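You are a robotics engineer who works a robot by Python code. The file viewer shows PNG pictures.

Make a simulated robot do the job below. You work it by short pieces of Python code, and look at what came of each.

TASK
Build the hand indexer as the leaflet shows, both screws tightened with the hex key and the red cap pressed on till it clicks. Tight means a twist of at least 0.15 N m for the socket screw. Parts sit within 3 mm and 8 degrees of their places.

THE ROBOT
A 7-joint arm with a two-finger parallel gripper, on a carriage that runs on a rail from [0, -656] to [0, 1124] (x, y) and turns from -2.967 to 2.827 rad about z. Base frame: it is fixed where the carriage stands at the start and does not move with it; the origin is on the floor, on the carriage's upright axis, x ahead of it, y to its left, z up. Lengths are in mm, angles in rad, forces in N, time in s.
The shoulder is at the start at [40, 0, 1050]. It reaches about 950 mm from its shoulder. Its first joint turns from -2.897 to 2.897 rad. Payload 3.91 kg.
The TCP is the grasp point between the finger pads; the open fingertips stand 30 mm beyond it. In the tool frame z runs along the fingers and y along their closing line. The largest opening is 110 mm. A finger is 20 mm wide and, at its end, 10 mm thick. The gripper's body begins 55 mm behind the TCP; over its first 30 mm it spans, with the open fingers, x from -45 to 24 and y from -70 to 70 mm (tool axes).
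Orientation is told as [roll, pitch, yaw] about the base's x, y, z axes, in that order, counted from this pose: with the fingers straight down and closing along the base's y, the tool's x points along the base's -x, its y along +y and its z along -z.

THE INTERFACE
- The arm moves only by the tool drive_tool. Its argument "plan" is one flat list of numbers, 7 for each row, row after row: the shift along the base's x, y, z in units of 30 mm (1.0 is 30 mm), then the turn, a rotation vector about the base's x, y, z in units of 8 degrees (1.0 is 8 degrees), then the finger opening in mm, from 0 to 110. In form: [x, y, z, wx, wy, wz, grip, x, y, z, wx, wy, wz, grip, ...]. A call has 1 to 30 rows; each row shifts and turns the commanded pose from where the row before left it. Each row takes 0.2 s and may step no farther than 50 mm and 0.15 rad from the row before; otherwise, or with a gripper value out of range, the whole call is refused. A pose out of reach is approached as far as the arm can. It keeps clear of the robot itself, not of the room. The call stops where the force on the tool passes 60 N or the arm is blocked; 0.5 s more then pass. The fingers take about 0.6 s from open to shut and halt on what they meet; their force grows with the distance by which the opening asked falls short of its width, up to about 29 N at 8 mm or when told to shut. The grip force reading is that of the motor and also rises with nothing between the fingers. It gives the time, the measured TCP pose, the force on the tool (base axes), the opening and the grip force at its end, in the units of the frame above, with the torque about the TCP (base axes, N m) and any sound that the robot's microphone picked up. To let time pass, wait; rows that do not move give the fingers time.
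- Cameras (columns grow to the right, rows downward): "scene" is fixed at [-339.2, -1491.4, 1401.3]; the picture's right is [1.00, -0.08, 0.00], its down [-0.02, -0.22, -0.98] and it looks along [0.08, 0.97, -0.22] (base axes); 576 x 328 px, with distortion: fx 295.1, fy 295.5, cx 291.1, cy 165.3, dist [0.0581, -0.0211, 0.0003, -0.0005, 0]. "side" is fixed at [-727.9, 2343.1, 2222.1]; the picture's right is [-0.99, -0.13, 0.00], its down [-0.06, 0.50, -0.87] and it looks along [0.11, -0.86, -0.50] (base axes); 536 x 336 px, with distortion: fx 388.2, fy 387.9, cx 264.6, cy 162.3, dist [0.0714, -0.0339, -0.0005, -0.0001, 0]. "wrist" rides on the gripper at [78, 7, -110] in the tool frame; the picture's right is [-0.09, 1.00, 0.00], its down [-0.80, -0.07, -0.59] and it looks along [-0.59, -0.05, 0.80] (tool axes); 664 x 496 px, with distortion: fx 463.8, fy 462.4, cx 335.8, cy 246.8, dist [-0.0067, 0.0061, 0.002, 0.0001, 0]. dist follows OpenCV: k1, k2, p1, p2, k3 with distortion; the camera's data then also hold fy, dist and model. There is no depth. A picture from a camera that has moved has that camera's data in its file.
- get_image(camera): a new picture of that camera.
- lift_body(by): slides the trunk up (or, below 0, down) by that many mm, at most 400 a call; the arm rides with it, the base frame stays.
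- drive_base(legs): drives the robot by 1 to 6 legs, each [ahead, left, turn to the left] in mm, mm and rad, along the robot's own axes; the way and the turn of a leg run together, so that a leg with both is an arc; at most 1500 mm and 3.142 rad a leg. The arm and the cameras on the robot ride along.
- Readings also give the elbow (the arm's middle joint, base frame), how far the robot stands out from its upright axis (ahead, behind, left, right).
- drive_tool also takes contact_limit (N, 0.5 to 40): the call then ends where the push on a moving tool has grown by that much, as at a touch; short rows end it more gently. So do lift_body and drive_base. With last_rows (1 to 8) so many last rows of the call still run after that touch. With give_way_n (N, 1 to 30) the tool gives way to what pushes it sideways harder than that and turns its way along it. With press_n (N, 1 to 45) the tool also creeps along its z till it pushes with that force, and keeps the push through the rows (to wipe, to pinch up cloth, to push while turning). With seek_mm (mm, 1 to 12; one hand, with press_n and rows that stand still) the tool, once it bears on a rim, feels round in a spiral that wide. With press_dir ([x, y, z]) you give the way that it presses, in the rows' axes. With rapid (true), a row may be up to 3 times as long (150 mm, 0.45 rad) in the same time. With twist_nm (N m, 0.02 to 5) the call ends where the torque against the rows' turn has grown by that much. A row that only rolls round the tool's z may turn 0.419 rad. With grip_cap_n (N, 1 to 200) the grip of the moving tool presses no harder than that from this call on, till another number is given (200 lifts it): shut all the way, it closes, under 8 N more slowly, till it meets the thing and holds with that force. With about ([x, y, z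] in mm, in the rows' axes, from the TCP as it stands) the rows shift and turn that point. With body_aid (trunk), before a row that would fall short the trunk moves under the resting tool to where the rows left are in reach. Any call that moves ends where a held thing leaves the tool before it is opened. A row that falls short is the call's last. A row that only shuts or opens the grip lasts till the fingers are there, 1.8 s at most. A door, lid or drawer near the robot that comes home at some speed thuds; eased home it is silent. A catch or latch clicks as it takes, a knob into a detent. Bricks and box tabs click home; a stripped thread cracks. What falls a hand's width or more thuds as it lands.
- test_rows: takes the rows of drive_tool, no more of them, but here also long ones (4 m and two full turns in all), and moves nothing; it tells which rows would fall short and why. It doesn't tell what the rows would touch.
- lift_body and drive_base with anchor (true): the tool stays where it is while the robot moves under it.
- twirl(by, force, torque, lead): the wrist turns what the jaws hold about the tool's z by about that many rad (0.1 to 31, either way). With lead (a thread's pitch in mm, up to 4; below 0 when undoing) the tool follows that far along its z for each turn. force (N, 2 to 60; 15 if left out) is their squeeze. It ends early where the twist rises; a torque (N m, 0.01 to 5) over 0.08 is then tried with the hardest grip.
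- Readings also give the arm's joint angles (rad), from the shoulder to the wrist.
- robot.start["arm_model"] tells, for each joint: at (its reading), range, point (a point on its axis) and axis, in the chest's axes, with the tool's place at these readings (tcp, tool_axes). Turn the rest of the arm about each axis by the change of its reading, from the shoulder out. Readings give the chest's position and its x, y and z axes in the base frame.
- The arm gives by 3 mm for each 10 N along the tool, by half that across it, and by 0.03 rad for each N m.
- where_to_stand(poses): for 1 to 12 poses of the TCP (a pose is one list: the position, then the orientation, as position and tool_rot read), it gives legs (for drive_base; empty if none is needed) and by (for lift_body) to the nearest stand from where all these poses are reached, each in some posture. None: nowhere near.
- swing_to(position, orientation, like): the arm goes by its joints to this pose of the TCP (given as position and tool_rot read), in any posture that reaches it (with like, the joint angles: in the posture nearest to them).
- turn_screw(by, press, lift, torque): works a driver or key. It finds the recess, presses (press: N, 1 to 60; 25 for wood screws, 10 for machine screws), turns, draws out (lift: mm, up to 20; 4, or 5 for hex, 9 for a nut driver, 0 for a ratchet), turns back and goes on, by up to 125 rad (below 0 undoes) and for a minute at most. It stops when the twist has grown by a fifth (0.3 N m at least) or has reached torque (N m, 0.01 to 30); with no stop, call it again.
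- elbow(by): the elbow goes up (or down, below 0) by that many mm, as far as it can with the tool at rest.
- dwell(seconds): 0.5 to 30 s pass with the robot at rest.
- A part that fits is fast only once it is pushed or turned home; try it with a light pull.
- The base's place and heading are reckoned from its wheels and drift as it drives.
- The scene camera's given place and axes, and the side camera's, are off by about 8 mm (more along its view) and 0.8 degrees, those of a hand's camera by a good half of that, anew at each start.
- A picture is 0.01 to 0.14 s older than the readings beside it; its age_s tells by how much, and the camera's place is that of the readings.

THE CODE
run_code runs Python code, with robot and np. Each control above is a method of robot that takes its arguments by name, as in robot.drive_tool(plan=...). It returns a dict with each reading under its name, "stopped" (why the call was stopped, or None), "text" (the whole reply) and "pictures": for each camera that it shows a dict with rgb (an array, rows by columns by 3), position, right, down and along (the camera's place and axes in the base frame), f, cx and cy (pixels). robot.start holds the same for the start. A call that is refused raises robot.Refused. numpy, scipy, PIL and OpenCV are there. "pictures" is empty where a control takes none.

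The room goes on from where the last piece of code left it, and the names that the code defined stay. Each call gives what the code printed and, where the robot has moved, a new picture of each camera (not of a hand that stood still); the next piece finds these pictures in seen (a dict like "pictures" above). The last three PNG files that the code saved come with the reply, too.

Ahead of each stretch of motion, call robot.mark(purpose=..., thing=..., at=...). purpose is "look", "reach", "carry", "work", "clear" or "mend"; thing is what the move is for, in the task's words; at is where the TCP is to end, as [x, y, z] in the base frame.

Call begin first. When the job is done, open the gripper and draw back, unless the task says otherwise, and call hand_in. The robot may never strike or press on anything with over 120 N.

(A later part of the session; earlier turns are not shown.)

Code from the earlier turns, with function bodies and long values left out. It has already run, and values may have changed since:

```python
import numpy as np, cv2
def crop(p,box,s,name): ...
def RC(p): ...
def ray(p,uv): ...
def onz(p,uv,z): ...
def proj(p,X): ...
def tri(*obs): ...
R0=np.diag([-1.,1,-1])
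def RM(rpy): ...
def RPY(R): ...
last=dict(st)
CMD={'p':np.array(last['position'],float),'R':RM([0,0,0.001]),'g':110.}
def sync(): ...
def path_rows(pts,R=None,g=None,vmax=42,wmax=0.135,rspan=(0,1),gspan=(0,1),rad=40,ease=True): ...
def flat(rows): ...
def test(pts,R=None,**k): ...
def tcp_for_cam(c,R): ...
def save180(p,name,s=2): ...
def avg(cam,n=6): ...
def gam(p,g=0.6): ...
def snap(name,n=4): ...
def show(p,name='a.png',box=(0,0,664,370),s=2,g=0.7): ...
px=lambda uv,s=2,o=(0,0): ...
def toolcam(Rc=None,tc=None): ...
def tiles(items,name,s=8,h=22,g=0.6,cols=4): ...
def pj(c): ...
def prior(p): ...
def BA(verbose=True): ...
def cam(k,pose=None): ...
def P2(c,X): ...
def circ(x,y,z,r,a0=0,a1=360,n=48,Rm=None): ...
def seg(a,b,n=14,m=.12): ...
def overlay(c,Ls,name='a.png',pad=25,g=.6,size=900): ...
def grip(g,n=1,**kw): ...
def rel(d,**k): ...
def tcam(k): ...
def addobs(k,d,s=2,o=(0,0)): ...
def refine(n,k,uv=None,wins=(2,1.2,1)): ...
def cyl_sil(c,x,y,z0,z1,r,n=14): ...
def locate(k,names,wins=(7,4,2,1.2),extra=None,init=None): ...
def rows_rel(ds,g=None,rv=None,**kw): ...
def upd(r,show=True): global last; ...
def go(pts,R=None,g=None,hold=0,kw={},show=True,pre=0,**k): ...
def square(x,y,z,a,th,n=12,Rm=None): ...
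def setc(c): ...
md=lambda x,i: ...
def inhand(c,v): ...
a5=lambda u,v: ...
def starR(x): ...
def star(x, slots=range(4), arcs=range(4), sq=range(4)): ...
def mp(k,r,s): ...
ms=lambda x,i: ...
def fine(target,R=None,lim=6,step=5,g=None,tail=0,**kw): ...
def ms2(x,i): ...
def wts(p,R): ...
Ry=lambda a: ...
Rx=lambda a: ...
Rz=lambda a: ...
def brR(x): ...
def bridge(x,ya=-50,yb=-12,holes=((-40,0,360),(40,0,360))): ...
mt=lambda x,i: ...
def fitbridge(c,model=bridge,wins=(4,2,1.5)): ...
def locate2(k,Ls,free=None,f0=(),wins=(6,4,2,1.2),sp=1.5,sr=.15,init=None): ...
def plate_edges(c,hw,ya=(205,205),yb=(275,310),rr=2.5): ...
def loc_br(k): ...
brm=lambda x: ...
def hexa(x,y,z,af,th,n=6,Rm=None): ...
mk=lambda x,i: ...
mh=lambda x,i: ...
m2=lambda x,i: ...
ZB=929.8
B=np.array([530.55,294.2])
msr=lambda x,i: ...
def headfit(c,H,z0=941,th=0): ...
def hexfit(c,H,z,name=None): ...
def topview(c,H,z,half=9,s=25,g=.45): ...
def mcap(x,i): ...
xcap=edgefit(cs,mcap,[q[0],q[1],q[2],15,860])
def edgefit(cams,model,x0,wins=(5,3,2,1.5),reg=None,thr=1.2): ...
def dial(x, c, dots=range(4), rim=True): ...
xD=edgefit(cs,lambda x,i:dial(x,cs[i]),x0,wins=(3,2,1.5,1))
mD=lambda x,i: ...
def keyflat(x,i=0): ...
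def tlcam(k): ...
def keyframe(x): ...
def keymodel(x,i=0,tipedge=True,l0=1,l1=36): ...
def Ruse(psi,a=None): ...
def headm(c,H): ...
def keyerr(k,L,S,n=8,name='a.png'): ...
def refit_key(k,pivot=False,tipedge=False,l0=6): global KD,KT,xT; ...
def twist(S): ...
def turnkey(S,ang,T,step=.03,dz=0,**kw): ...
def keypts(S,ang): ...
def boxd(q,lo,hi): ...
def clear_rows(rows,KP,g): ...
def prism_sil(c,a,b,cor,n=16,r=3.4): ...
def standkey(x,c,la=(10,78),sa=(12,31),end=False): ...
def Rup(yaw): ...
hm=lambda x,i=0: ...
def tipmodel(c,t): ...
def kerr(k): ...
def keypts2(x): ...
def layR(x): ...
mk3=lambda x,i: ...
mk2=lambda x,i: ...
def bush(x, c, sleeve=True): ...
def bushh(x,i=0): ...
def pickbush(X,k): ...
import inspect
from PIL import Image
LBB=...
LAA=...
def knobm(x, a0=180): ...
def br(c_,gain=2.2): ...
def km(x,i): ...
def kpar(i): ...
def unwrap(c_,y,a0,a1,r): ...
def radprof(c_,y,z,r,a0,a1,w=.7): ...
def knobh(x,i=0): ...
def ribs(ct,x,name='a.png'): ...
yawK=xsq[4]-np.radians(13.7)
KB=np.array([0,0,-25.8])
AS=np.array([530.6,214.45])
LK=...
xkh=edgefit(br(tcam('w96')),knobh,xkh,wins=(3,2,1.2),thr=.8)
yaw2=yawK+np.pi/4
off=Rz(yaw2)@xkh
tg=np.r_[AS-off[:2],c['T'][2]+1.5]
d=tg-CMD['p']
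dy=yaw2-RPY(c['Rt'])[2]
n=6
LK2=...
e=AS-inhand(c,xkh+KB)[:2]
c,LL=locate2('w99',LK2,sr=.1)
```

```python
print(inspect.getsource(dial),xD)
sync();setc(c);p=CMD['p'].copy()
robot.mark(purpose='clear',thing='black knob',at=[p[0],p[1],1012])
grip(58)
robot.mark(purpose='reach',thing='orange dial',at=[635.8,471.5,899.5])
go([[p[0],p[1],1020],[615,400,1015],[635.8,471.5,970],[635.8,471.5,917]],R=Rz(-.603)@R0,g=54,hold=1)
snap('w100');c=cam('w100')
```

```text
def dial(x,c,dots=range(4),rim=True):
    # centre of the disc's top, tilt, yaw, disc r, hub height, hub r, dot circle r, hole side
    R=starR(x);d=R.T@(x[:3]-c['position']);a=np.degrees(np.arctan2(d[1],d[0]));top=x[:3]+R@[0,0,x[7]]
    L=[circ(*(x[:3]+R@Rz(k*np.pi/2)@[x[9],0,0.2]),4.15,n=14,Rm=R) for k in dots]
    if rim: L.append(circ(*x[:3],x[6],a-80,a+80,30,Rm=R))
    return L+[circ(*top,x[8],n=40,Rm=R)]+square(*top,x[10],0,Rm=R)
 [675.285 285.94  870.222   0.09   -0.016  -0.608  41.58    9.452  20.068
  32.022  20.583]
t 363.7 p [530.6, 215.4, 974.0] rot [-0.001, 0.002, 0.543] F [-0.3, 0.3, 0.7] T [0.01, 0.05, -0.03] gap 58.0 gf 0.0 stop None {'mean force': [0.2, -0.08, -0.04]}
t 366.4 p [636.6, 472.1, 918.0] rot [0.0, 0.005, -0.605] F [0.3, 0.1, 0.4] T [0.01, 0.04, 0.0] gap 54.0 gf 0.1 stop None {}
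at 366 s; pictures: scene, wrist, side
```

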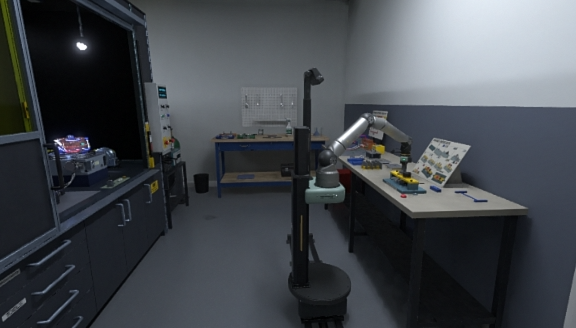

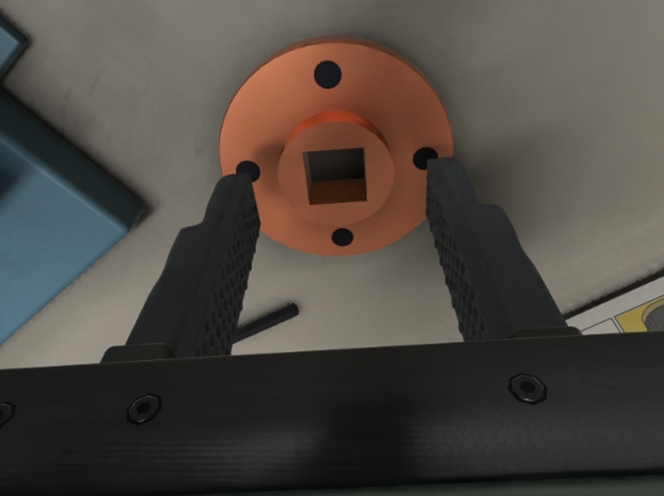

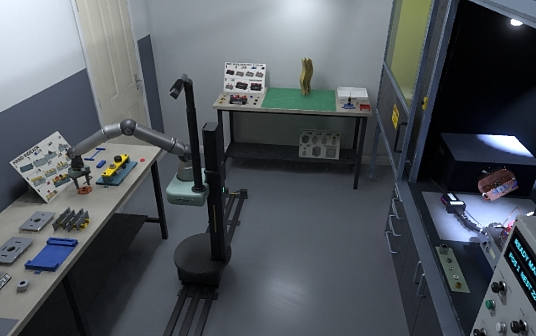

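```python
ct=tcam('w100');q=(c['Rt']@R0).T@(np.array([635.8,471.5,866.5])-c['T']);print(q)
def dialh(x,i=0): return dial(np.r_[x[:6],xD[6:]],ct,dots=(0,2))
x=edgefit(ct,dialh,np.r_[q,0,0,0],wins=(7,3,2,1.2),reg=lambda x:[(x[2]-q[2])/1.5,x[3]/.005,x[4]/.005]);overlay(ct,dialh(x),'a.png')
if np.linalg.norm(x[:3]-q)<4:
    setc(c);d=c['Rt']@R0@np.array([x[0]*.6,x[1]*.6,x[2]+33])
    fine(CMD['p']+d,lim=4);grip(0)
    snap('w101');ct=tcam('w101');xdh=edgefit(ct,dialh,[0,0,-33,0,0,x[5]],wins=(7,3,2,1.2),reg=lambda x:[x[3]/.01,x[4]/.01]);overlay(ct,dialh(xdh),'b.png')
```

```text
[  0.023  -0.945 -51.317]
fit [  0.476  -1.531 -51.488   0.003  -0.003   0.002] medres 0.19 n 138 in 115
t 367.6 p [637.8, 469.6, 898.9] rot [-0.002, 0.005, -0.603] F [0.2, -0.3, -0.1] T [0.04, -0.01, 0.04] gap 54.0 gf 0.1 stop None {}
t 368.5 p [637.6, 469.4, 898.9] rot [-0.002, 0.003, -0.603] F [-0.2, 0.5, 0.2] T [-0.05, 0.2, 0.03] gap 39.7 gf 28.9 stop None {'mean force': [-0.13, 0.14, 0.16]}
fit [ -0.444  -0.054 -31.621   0.004  -0.002   0.002] medres 0.19 n 127 in 106
at 369 s; pictures: scene, wrist, side, a.png, b.png
```

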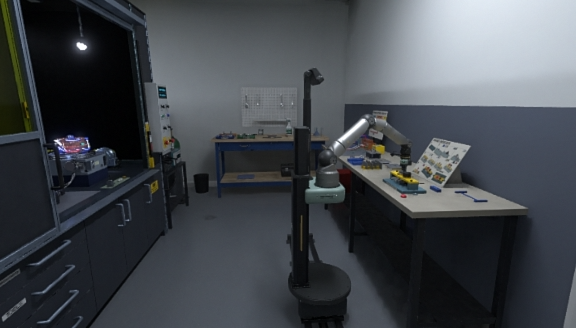

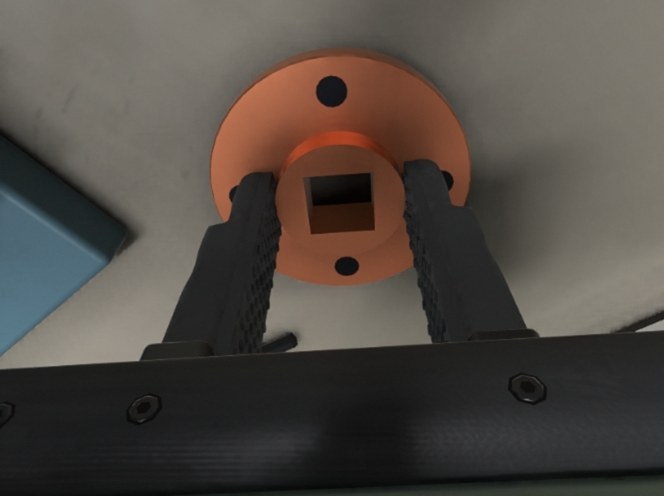

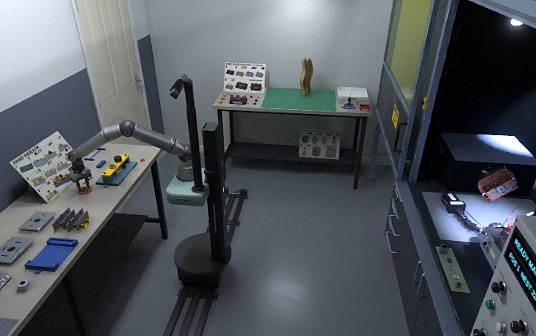

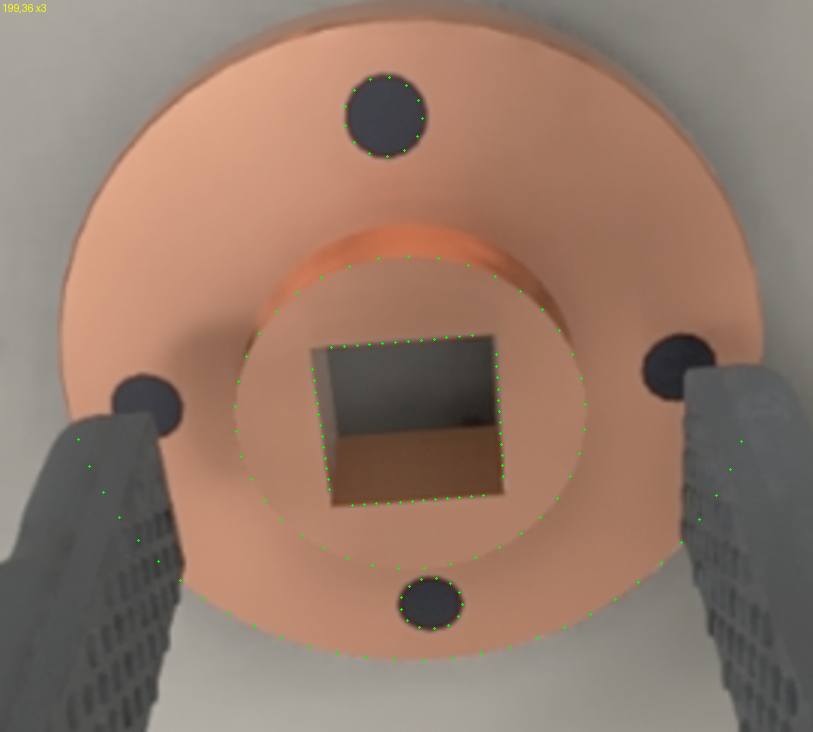

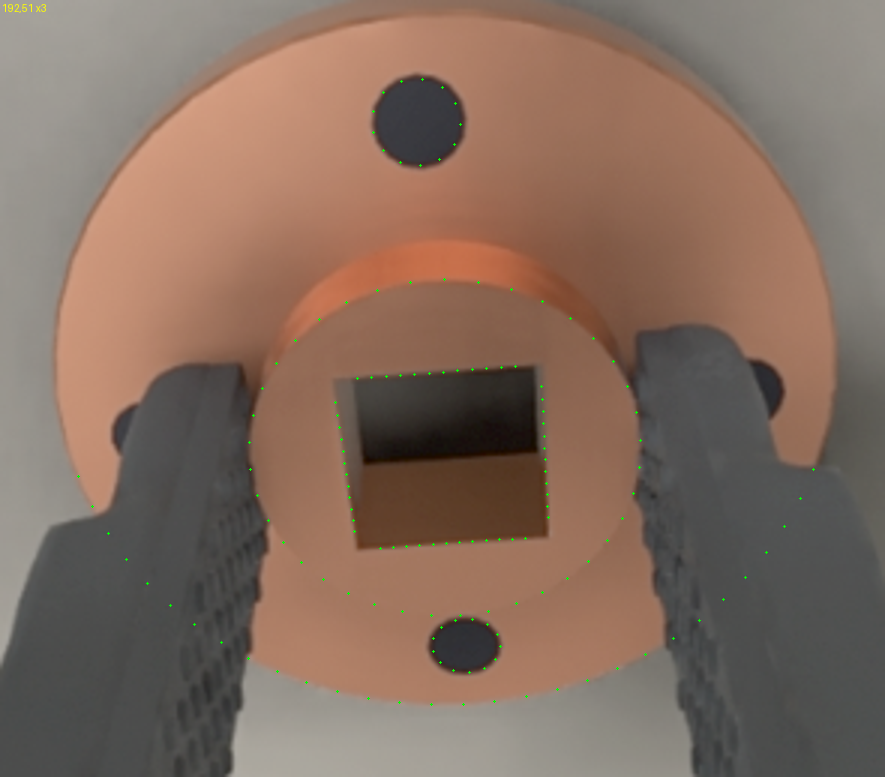

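```python
cc=[cam(k) for k in ('w97','w91','w87')]
def ssq(x,i=0): return square(x[0],x[1],x[2],x[3],x[4])+[circ(x[0],x[1],x[5],x[6],n=20)]
xss=edgefit(cc,ssq,[*B[:2],955.9,18.8,0.003,962.5,3.2],wins=(2,1.5,1.2),thr=.8);overlay(cc[0],ssq(xss),'b.png')
yawD=xss[4]-xdh[5];RD=Rz(yawD)@R0;DBv=np.array([0,0,-6.5])
tg=np.array([B[0]-xdh[0],B[1]-xdh[1],1000.5])
sync();p=CMD['p'].copy()
robot.mark(purpose='carry',thing='orange dial',at=[tg[0],tg[1],976])
go([[p[0],p[1],985],[p[0]-40,p[1]-65,1020],[tg[0],tg[1],1024],tg],R=RD,hold=1)
snap('w102')
LD=[seg([502.55,190,ZB],[502.55,245,ZB],24,0),seg([502.55,345,ZB],[502.55,385,ZB],20,0),seg([558.55,150,ZB],[558.55,168,ZB],8,0),seg([558.55,345,ZB],[558.55,385,ZB],16,0),seg([506,388.9,ZB],[555,388.9,ZB],20,0),LBB[-1]]
c,LL=locate2('w102',LD,sr=.1);overlay(c,LL,'a.png')
ct=tcam('w102');xdh=edgefit(ct,dialh,xdh,wins=(3,2,1.2),reg=lambda x:[x[3]/.01,x[4]/.01]);print(inhand(c,xdh[:3]+DBv))
```

```text
fit [530.371 294.34  955.901  18.204   0.003 961.683   2.998] medres 0.17 n 200 in 173
t 371.1 p [530.1, 295.9, 998.5] rot [0.001, -0.005, 0.001] F [0.3, -0.7, -5.5] T [0.01, -0.01, 0.0] gap 39.7 gf 28.7 stop None {}
fit [-0.013 -1.095 -0.276 -0.023 -0.     0.105] medres 0.17 n 102 in 96
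w102 T [529.518 295.358 997.838] rpy [0.0009, -0.0046, 0.0008]
fit [ -0.638  -0.052 -31.332   0.001   0.001   0.001] medres 0.18 n 139 in 114
[529.055 295.338 960.004]
at 371 s; pictures: scene, wrist, side, b.png, a.png
```

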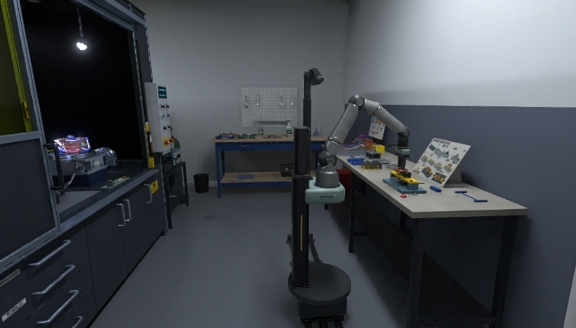

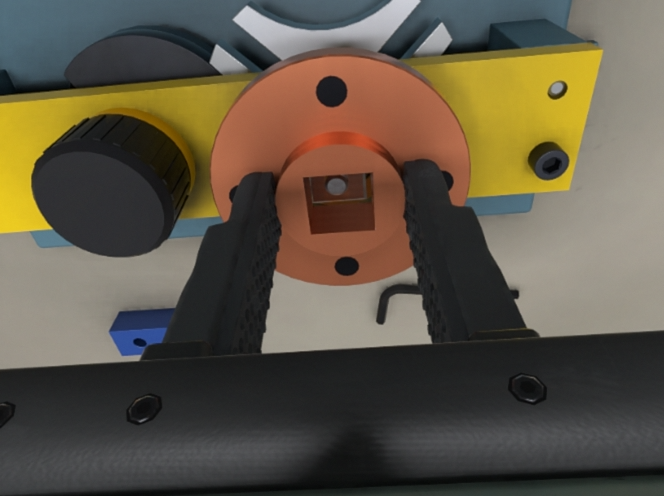

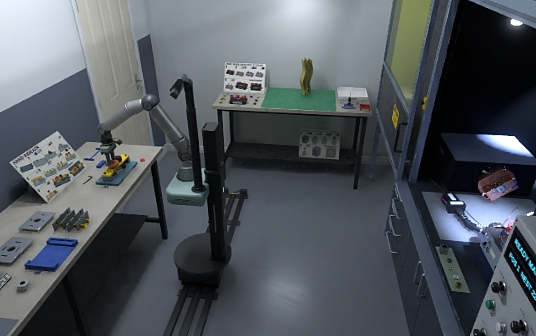

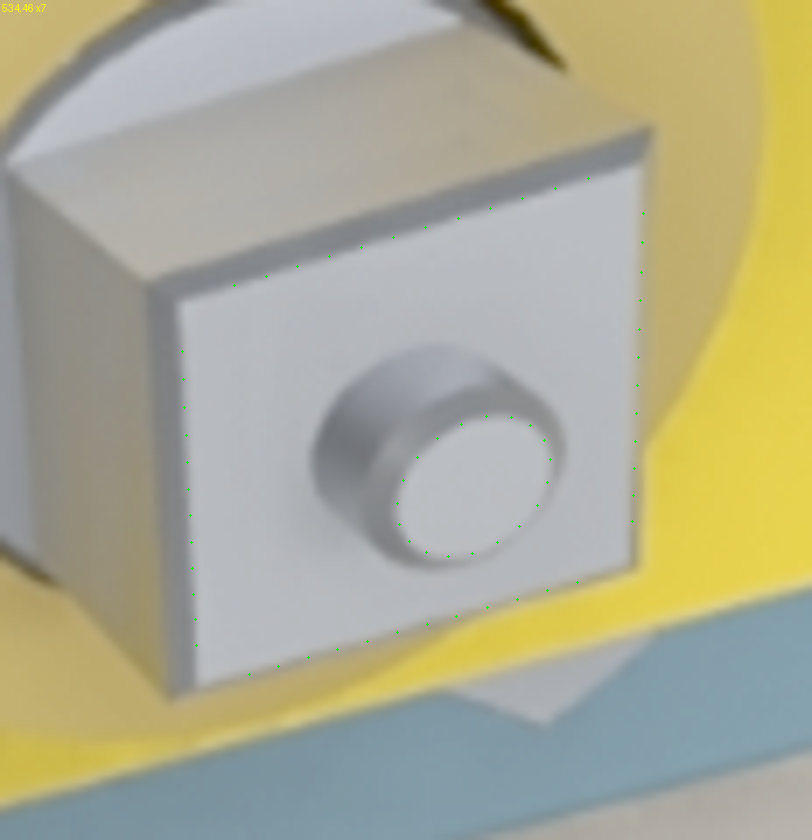

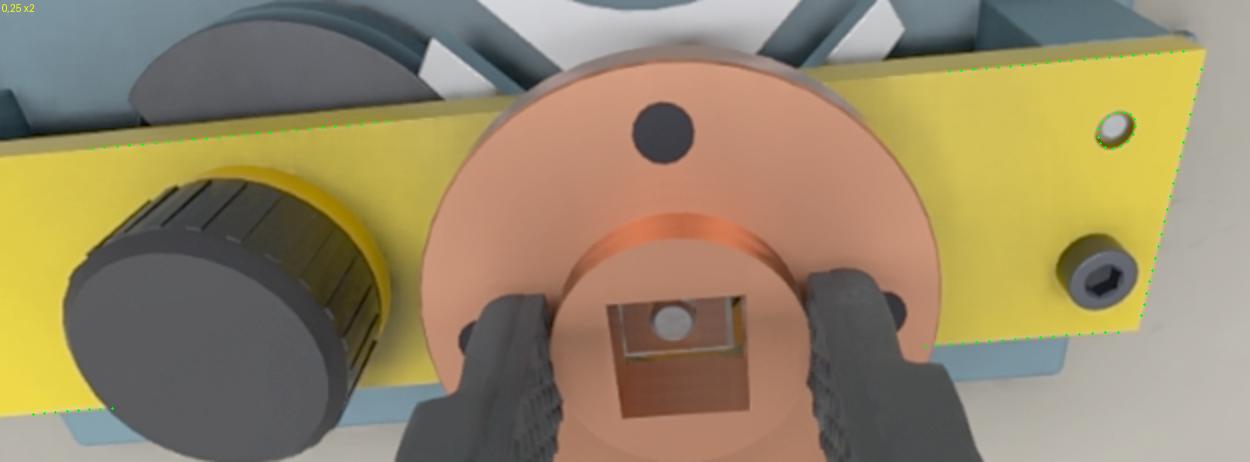

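```python
BS=np.array([530.45,294.3])
setc(c);e=BS-inhand(c,xdh[:3]+DBv)[:2]
fine(CMD['p']+[e[0]*.6,e[1]*.5,-3],lim=3,step=1.5)
snap('w103');c,LL=locate2('w103',LD,sr=.1);overlay(c,LL,'a.png');print(inhand(c,xdh[:3]+DBv))
e=BS-inhand(c,xdh[:3]+DBv)[:2]
if np.abs(e).max()<1.0 and not last['stopped']:
    setc(c);h=inhand(c,xdh[:3]+DBv)[2]-936.5
    rows_rel([[e[0]*.7,e[1]*.7,-1.]]+[[0,0,-1.5]]*4+[[0,0,-(h-7)/5]]*5,contact_limit=5)
    snap('w104');c,LL=locate2('w104',[LD[i] for i in (0,1,3,4,5)],sr=.1);overlay(c,LL,'a.png');print(inhand(c,xdh[:3]+DBv))
```

```text
t 371.9 p [530.9, 295.7, 996.2] rot [0.001, -0.005, -0.001] F [0.0, -0.5, -5.1] T [-0.01, -0.03, 0.0] gap 39.7 gf 29.5 stop None {}
fit [-0.437 -0.378 -0.251 -0.022  0.004  0.09 ] medres 0.19 n 102 in 95
w103 T [530.409 295.132 996.243] rpy [0.0015, -0.0057, -0.0005]
[529.985 295.135 958.408]
t 374.7 p [530.7, 295.4, 979.0] rot [-0.001, -0.005, -0.001] F [0.9, -1.3, -1.9] T [-0.03, -0.02, 0.0] gap 39.7 gf 28.6 stop stopped in row 10: the force on the tool changed by as much as was asked; the commanded pose now lies on the row's line, as far along as the tool got {}
fit [-0.396 -0.377 -1.804 -0.028  0.021  0.059] medres 0.18 n 96 in 88
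w104 T [529.992 294.54  977.5  ] rpy [-0.0003, -0.0049, -0.0003]
[529.54  294.475 939.666]
at 375 s; pictures: scene, wrist, side, a.png
```

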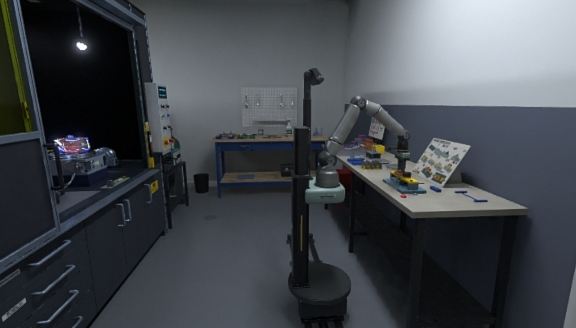

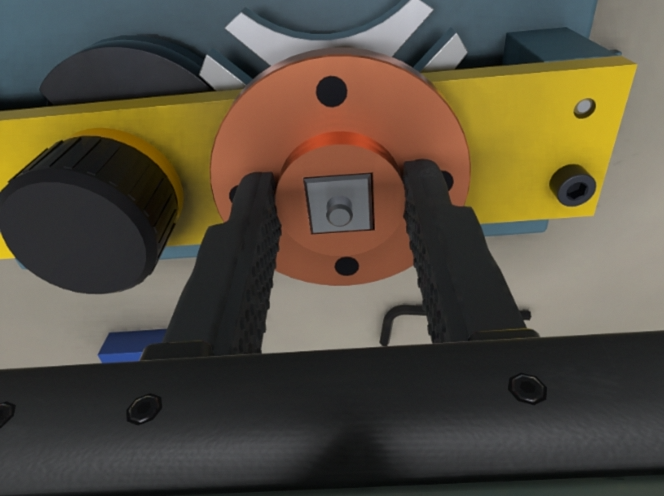

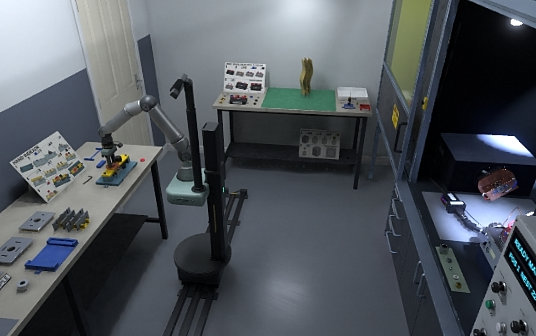

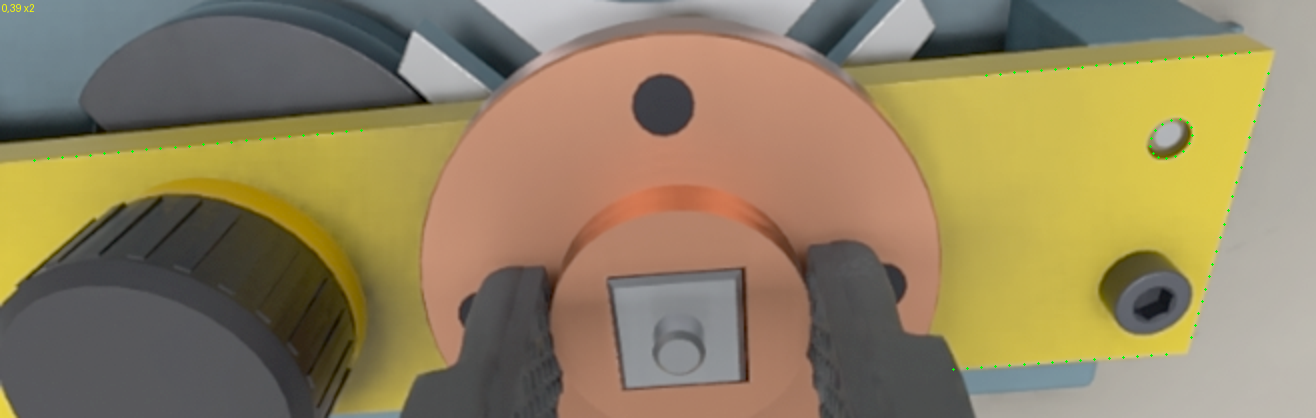

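```python
sync();setc(c);p=CMD['p'].copy()
robot.mark(purpose='clear',thing='orange dial',at=[p[0],p[1],1012])
grip(50)
snap('w105');c,LL=locate2('w105',[LD[i] for i in (0,1,3,4,5)],sr=.1)
ct=c;xDf=edgefit(c,dialh,[*BS,945.5,0,0,0],wins=(4,2,1.2),reg=lambda x:[x[3]/.01,x[4]/.01]);overlay(c,dialh(xDf),'b.png');print(xcap)
robot.mark(purpose='reach',thing='red cap',at=[442,60.4,892])
go([[p[0],p[1],1015],[460,130,1010],[442,60.4,960],[442,60.4,912]],R=R0,g=46,hold=1)
snap('w106',n=8);c=cam('w106');ct=tcam('w106')
Image.fromarray(gam(ct,.6)).crop((270,90,410,230)).resize((980,980),Image.BICUBIC).save('a.png')
```

```text
t 375.3 p [530.5, 295.0, 978.1] rot [-0.001, -0.005, 0.001] F [0.3, 0.6, -0.2] T [0.02, 0.0, -0.01] gap 50.6 gf 0.0 stop None {'mean force': [-0.04, -0.1, -0.99]}
fit [-0.47   0.841 -0.312 -0.003  0.004 -0.041] medres 0.17 n 93 in 86
w105 T [529.809 295.873 977.394] rpy [-0.0013, -0.005, -0.0003]
fit [529.961 294.516 945.571   0.002  -0.001  -0.014] medres 0.20 n 137 in 106
[442.021  60.437 866.725  15.426 857.575]
t 377.6 p [443.4, 61.0, 909.0] rot [0.005, 0.001, -0.003] F [0.0, 0.2, -0.3] T [0.01, 0.01, 0.01] gap 46.5 gf 0.1 stop None {}
at 378 s; pictures: scene, wrist, side, b.png, a.png
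```

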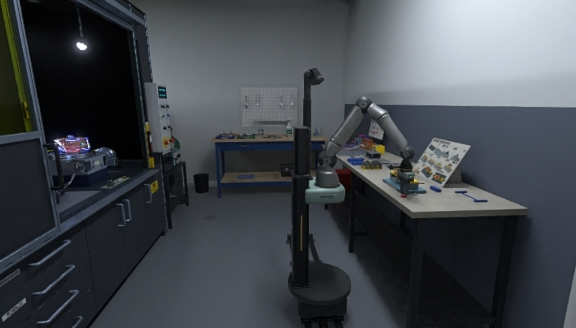

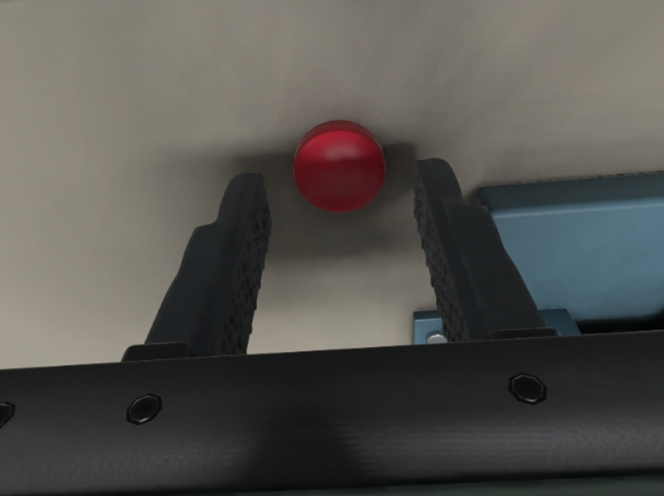

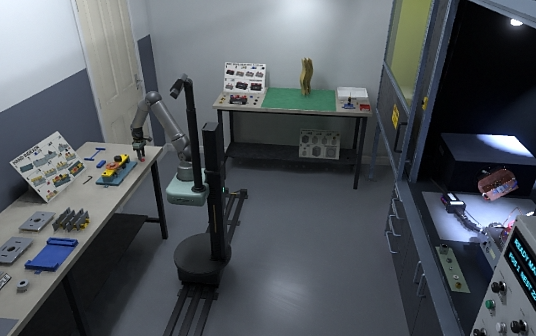

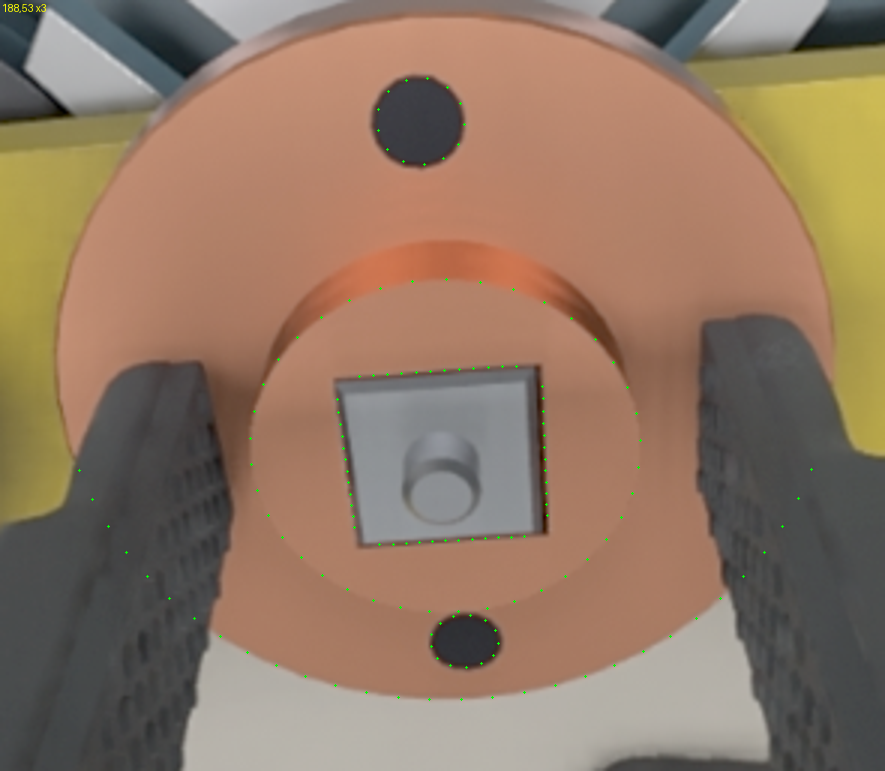

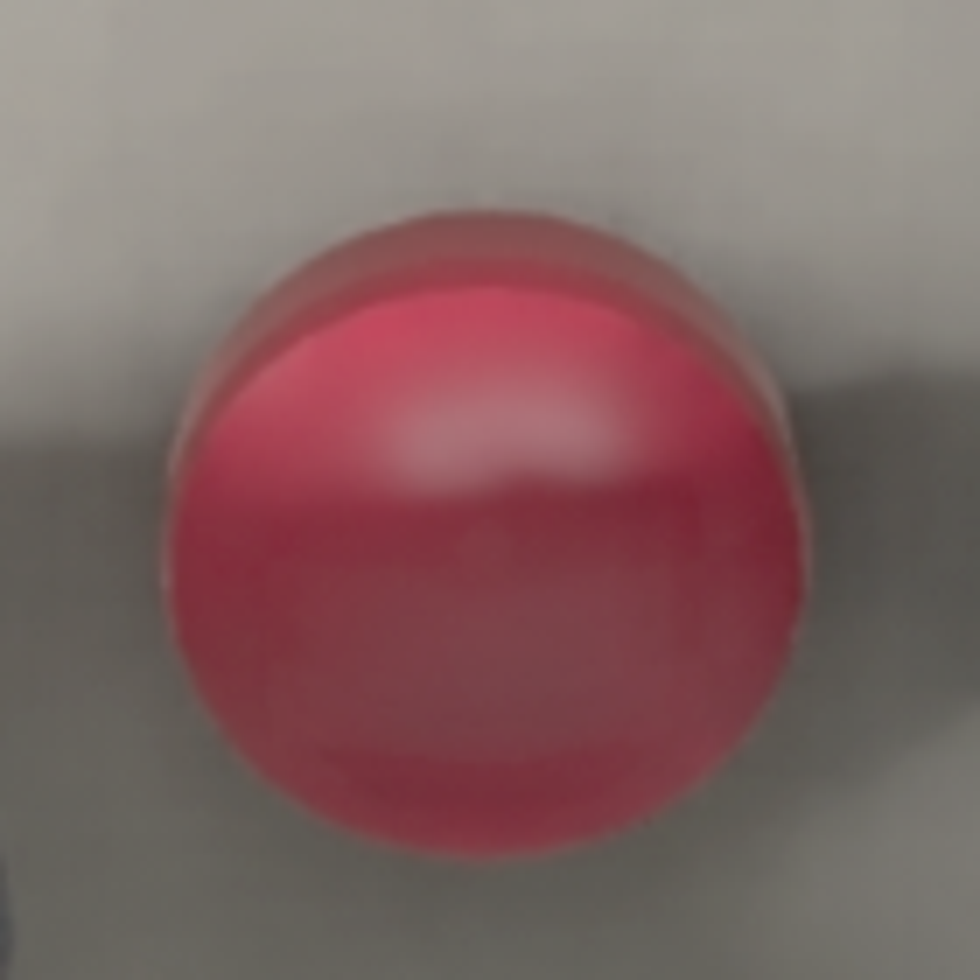

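```python
def capm(x,i=0): # x,y,zbottom,r,h
    return [circ(x[0],x[1],x[2],x[3],115,235,30),circ(x[0],x[1],x[2]+x[4],x[3],110,240,30),circ(x[0],x[1],x[2]+x[4],x[3],45,85,12),circ(x[0],x[1],x[2]+x[4],x[3],-95,-55,12)]
q=(c['Rt']@R0).T@(np.array([442,60.4,860])-c['T']);print(q,c['T'])
xc=edgefit(ct,capm,np.r_[q,15.3,7],wins=(5,3,2,1.2),reg=lambda x:[(x[2]-q[2])/.3]);overlay(ct,capm(xc)+[circ(xc[0],xc[1],xc[2]+xc[4],xc[3],-50,40,14)],'a.png')
print(inhand(c,xc[:3]))
print(onz(c,[479,190],878.7) if True else '')
```

```text
[ -0.735  -0.119 -49.304] [442.816  60.343 909.303]
fit [ -1.934  -0.103 -49.304  15.28    9.512] medres 0.14 n 78 in 76
[440.801  60.418 860.002]
Traceback (most recent call last):
  File "code135", line 6, in <module>
    print(onz(c,[479,190],878.7) if True else '')
          ~~~^^^^^^^^^^^^^^^^^^^
  File "code2", line 9, in onz
    o,d=ray(p,uv); return o+d*(z-o[2])/d[2]
        ~~~^^^^^^
  File "code2", line 6, in ray
    x=cv2.undistortPoints(np.array([[uv]],float),K(p),np.array(p['dist']))[0,0]
                                                 ~^^^
TypeError: 'numpy.ndarray' object is not callable
at 378 s; pictures: a.png
```

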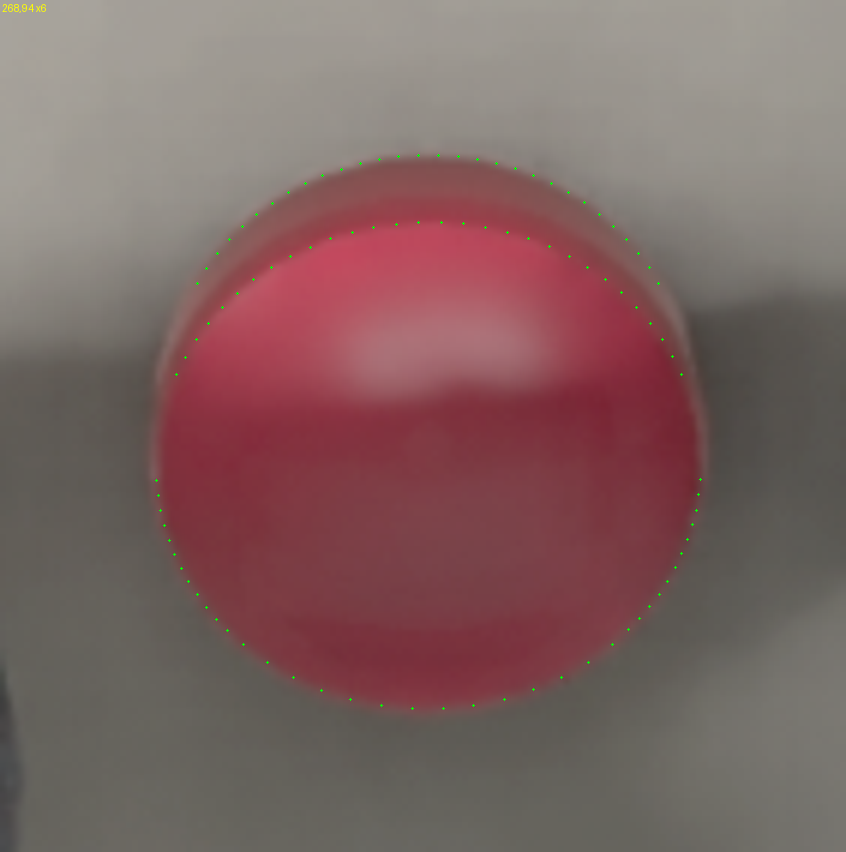

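```python
def K(p): return np.array([[p['f'],0,p['cx']],[0,p.get('fy',p['f']),p['cy']],[0,0,1.]])
setc(c)
fine(CMD['p']+[xc[0]*.6,0,xc[2]+32.3],R=R0,lim=4);grip(0)
snap('w107',n=8);ct=tcam('w107');c7=cam('w107')
zb=860-c7['T'][2]
def caph(x,i=0): return capm(np.r_[x[:3],xc[3:5]])[:2]+[circ(x[0],x[1],x[2]+xc[4],xc[3],-65,55,24)]
xch=edgefit(ct,caph,[0,0,zb],wins=(7,3,2,1.2),reg=lambda x:[(x[2]-zb)/1.]);overlay(ct,caph(xch),'a.png');print(zb)
```

```text
t 378.9 p [441.3, 60.9, 895.8] rot [0.004, 0.001, -0.001] F [0.2, -0.1, -0.2] T [-0.02, -0.01, 0.02] gap 46.5 gf 0.0 stop None {}
t 379.5 p [441.2, 60.9, 895.8] rot [0.004, 0.001, -0.001] F [-0.2, 0.1, 0.9] T [-0.02, 0.0, -0.01] gap 30.8 gf 29.0 stop None {'mean force': [-0.37, 0.04, -0.01]}
fit [  0.044  -0.028 -35.295] medres 0.21 n 82 in 71
-36.121166132963594
at 380 s; pictures: scene, wrist, side, a.png
```

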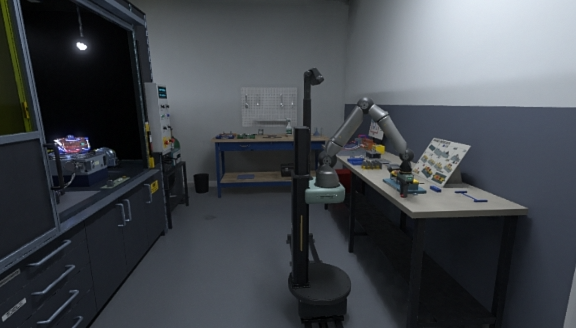

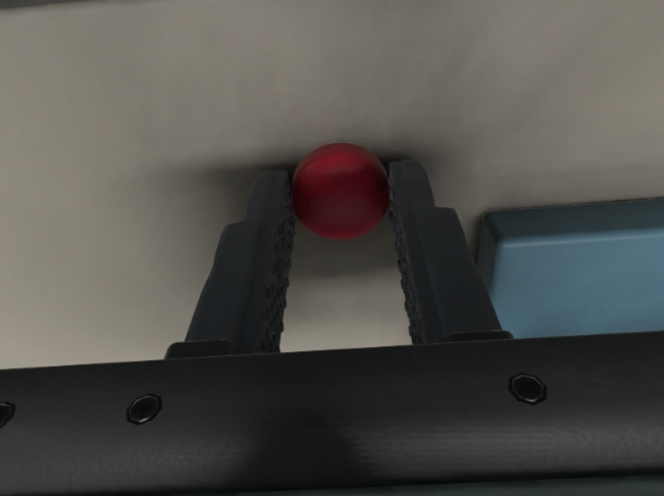

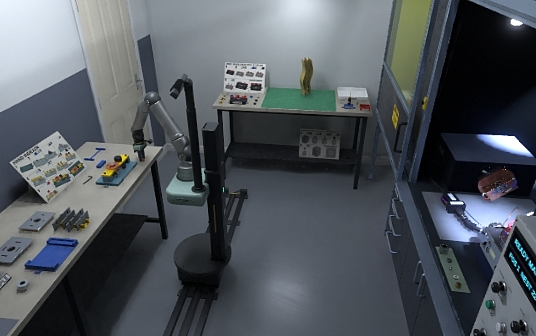

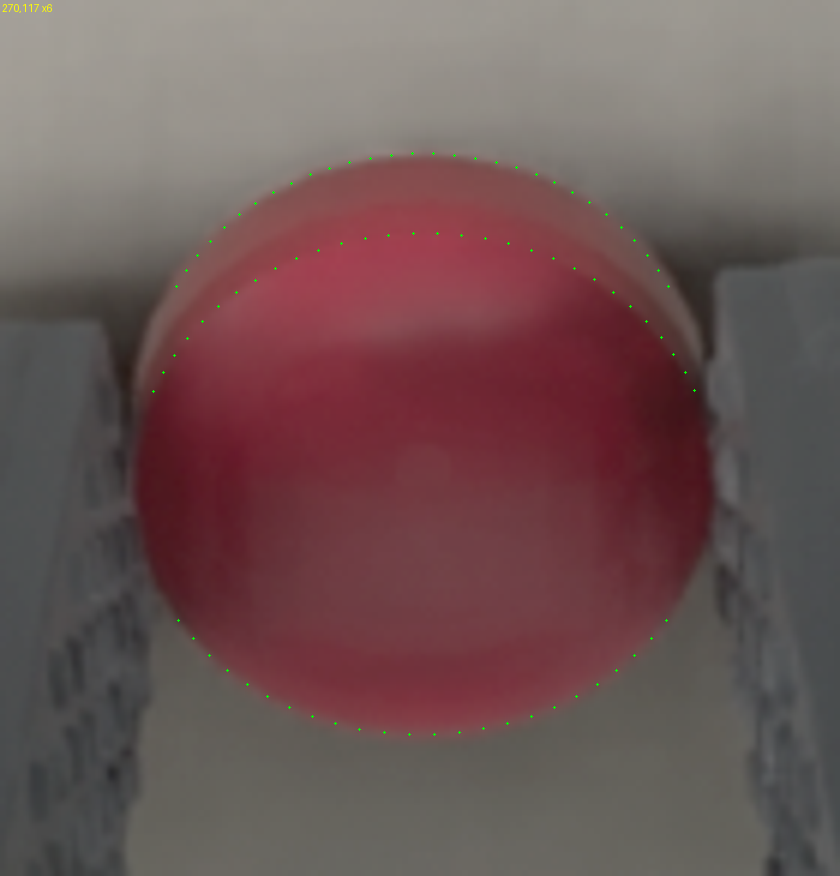

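```python
c5=cam('w105');xst=edgefit(c5,lambda x,i:ssq(np.r_[x[:2],xss[2:4],x[2],xss[5:]]),[*BS,0],wins=(2,1.5,1.2),thr=.8);overlay(c5,ssq(np.r_[xst[:2],xss[2:4],xst[2],xss[5:]]),'c.png')
tg=np.array([BS[0]-xch[0],BS[1]-xch[1],1004.])
sync();p=CMD['p'].copy()
robot.mark(purpose='carry',thing='red cap',at=[tg[0],tg[1],992])
go([[p[0],p[1],965],[p[0]+25,p[1]+70,1022],[tg[0],tg[1],1026],tg],R=R0,hold=1)
snap('w108',n=8)
LC=[LD[i] for i in (0,1,3,4,5)]
c,LL=locate2('w108',LC,sr=.1);overlay(c,LL,'a.png')
ct=tcam('w108');z0=xch[2];xch=edgefit(ct,caph,xch,wins=(3,2,1.2),reg=lambda x:[(x[2]-z0)/.5]);overlay(ct,caph(xch),'b.png');print(inhand(c,xch))
```

```text
fit [530.176 294.098  -0.009] medres 0.17 n 64 in 59
t 382.3 p [530.6, 293.8, 1006.6] rot [0.004, 0.001, -0.001] F [0.2, 0.4, -0.9] T [0.01, 0.01, 0.0] gap 30.8 gf 29.3 stop None {}
fit [ 0.091 -0.244 -1.034 -0.023  0.014  0.184] medres 0.17 n 96 in 91
w108 T [ 530.222  293.838 1004.442] rpy [0.0042, 0.0008, 0.0003]
fit [  0.048  -0.03  -35.287] medres 0.17 n 81 in 74
[530.243 293.956 969.154]
at 382 s; pictures: scene, wrist, side, c.png, a.png, b.png
```

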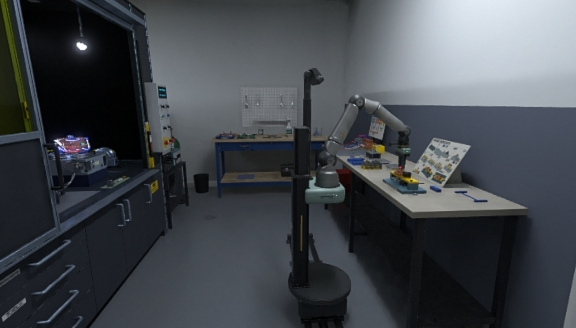

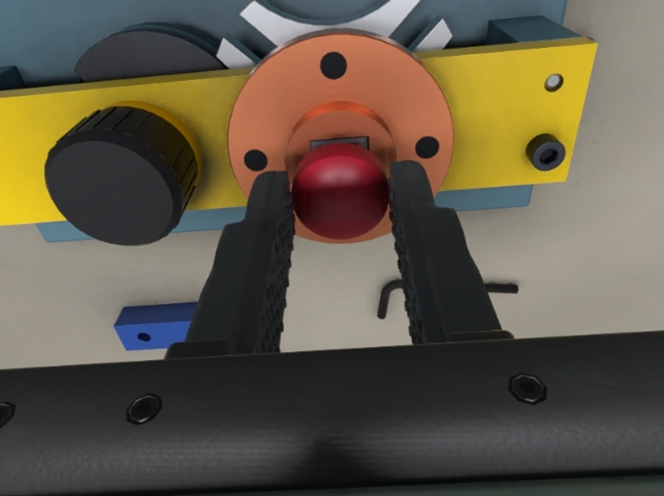

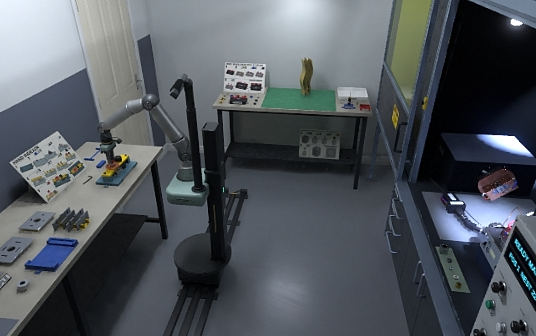

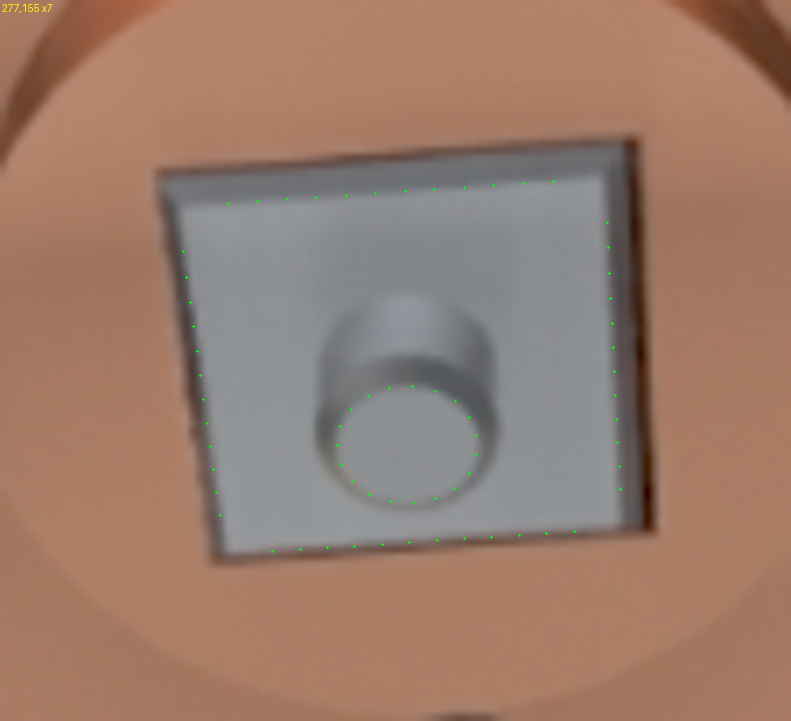

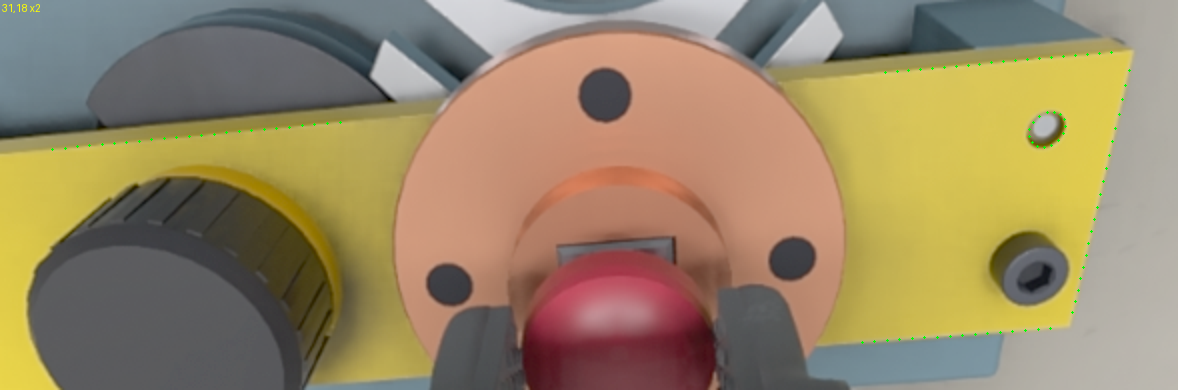

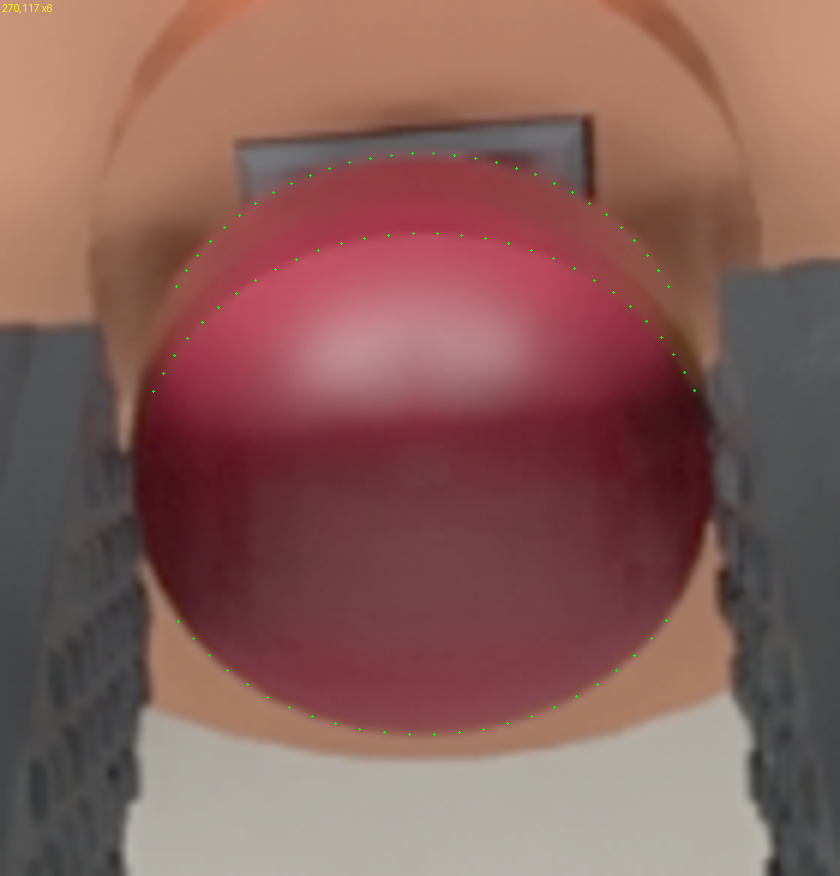

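```python
setc(c)
r=rows_rel([[0,.1,-2]]*2+[[0,0,-1.5]]*7,contact_limit=4)
snap('w109',n=6);c,LL=locate2('w109',LC,sr=.1);overlay(c,LL,'a.png')
ct=tcam('w109');x=edgefit(ct,caph,xch,wins=(3,2,1.2),reg=lambda x:[(x[2]-z0)/1.]);overlay(ct,caph(x),'b.png');print(inhand(c,x));print(r['text'])
```

```text
t 384.1 p [531.0, 294.7, 997.1] rot [0.004, 0.001, -0.001] F [0.1, 0.4, -0.5] T [0.01, 0.0, 0.02] gap 30.8 gf 29.2 stop stopped in row 6: the force on the tool changed by as much as was asked; the commanded pose now lies on the row's line, as far along as the tool got {}
fit [-0.815  0.24  -1.328 -0.019  0.018  0.065] medres 0.18 n 96 in 90
w109 T [529.636 293.92  996.462] rpy [0.0027, 0.002, -0.0]
fit [  0.025  -0.036 -35.248] medres 0.17 n 77 in 70
[529.59  293.978 961.214]
time: 384.1
position: [531.0, 294.7, 997.1]
tool_rot: [0.004, 0.001, -0.001]
force: [0.1, 0.4, -0.5]
ft_torque: [0.01, 0.0, 0.02]
finger_gap: 30.8
grasp_force: 29.2
joint angles: [-0.173, 0.394, -0.115, 1.817, 0.059, 0.935, 0.031]
elbow: [218.6, 281.0, 1390.7]
joints allow a turn about the tool's z of: [3.84, -4.014]
trunk travel left (down, up): [-495.0, 95.0]
robot x, y, heading: [-0.2, 254.7, -0.006]
stands out: [576.0, 209.0, 1080.0, 1120.0]
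chest position: [-0.1, 254.4, 1050.5]
chest axes: [[1.0, -0.0009, 0.0], [0.0009, 1.0, 0.0], [0.0, 0.0, 1.0]]
stopped in row 6: the force on the tool changed by as much as was asked; the commanded pose now lies on the row's line, as far along as the tool got
at 384 s; pictures: scene, wrist, side, a.png, b.png
```

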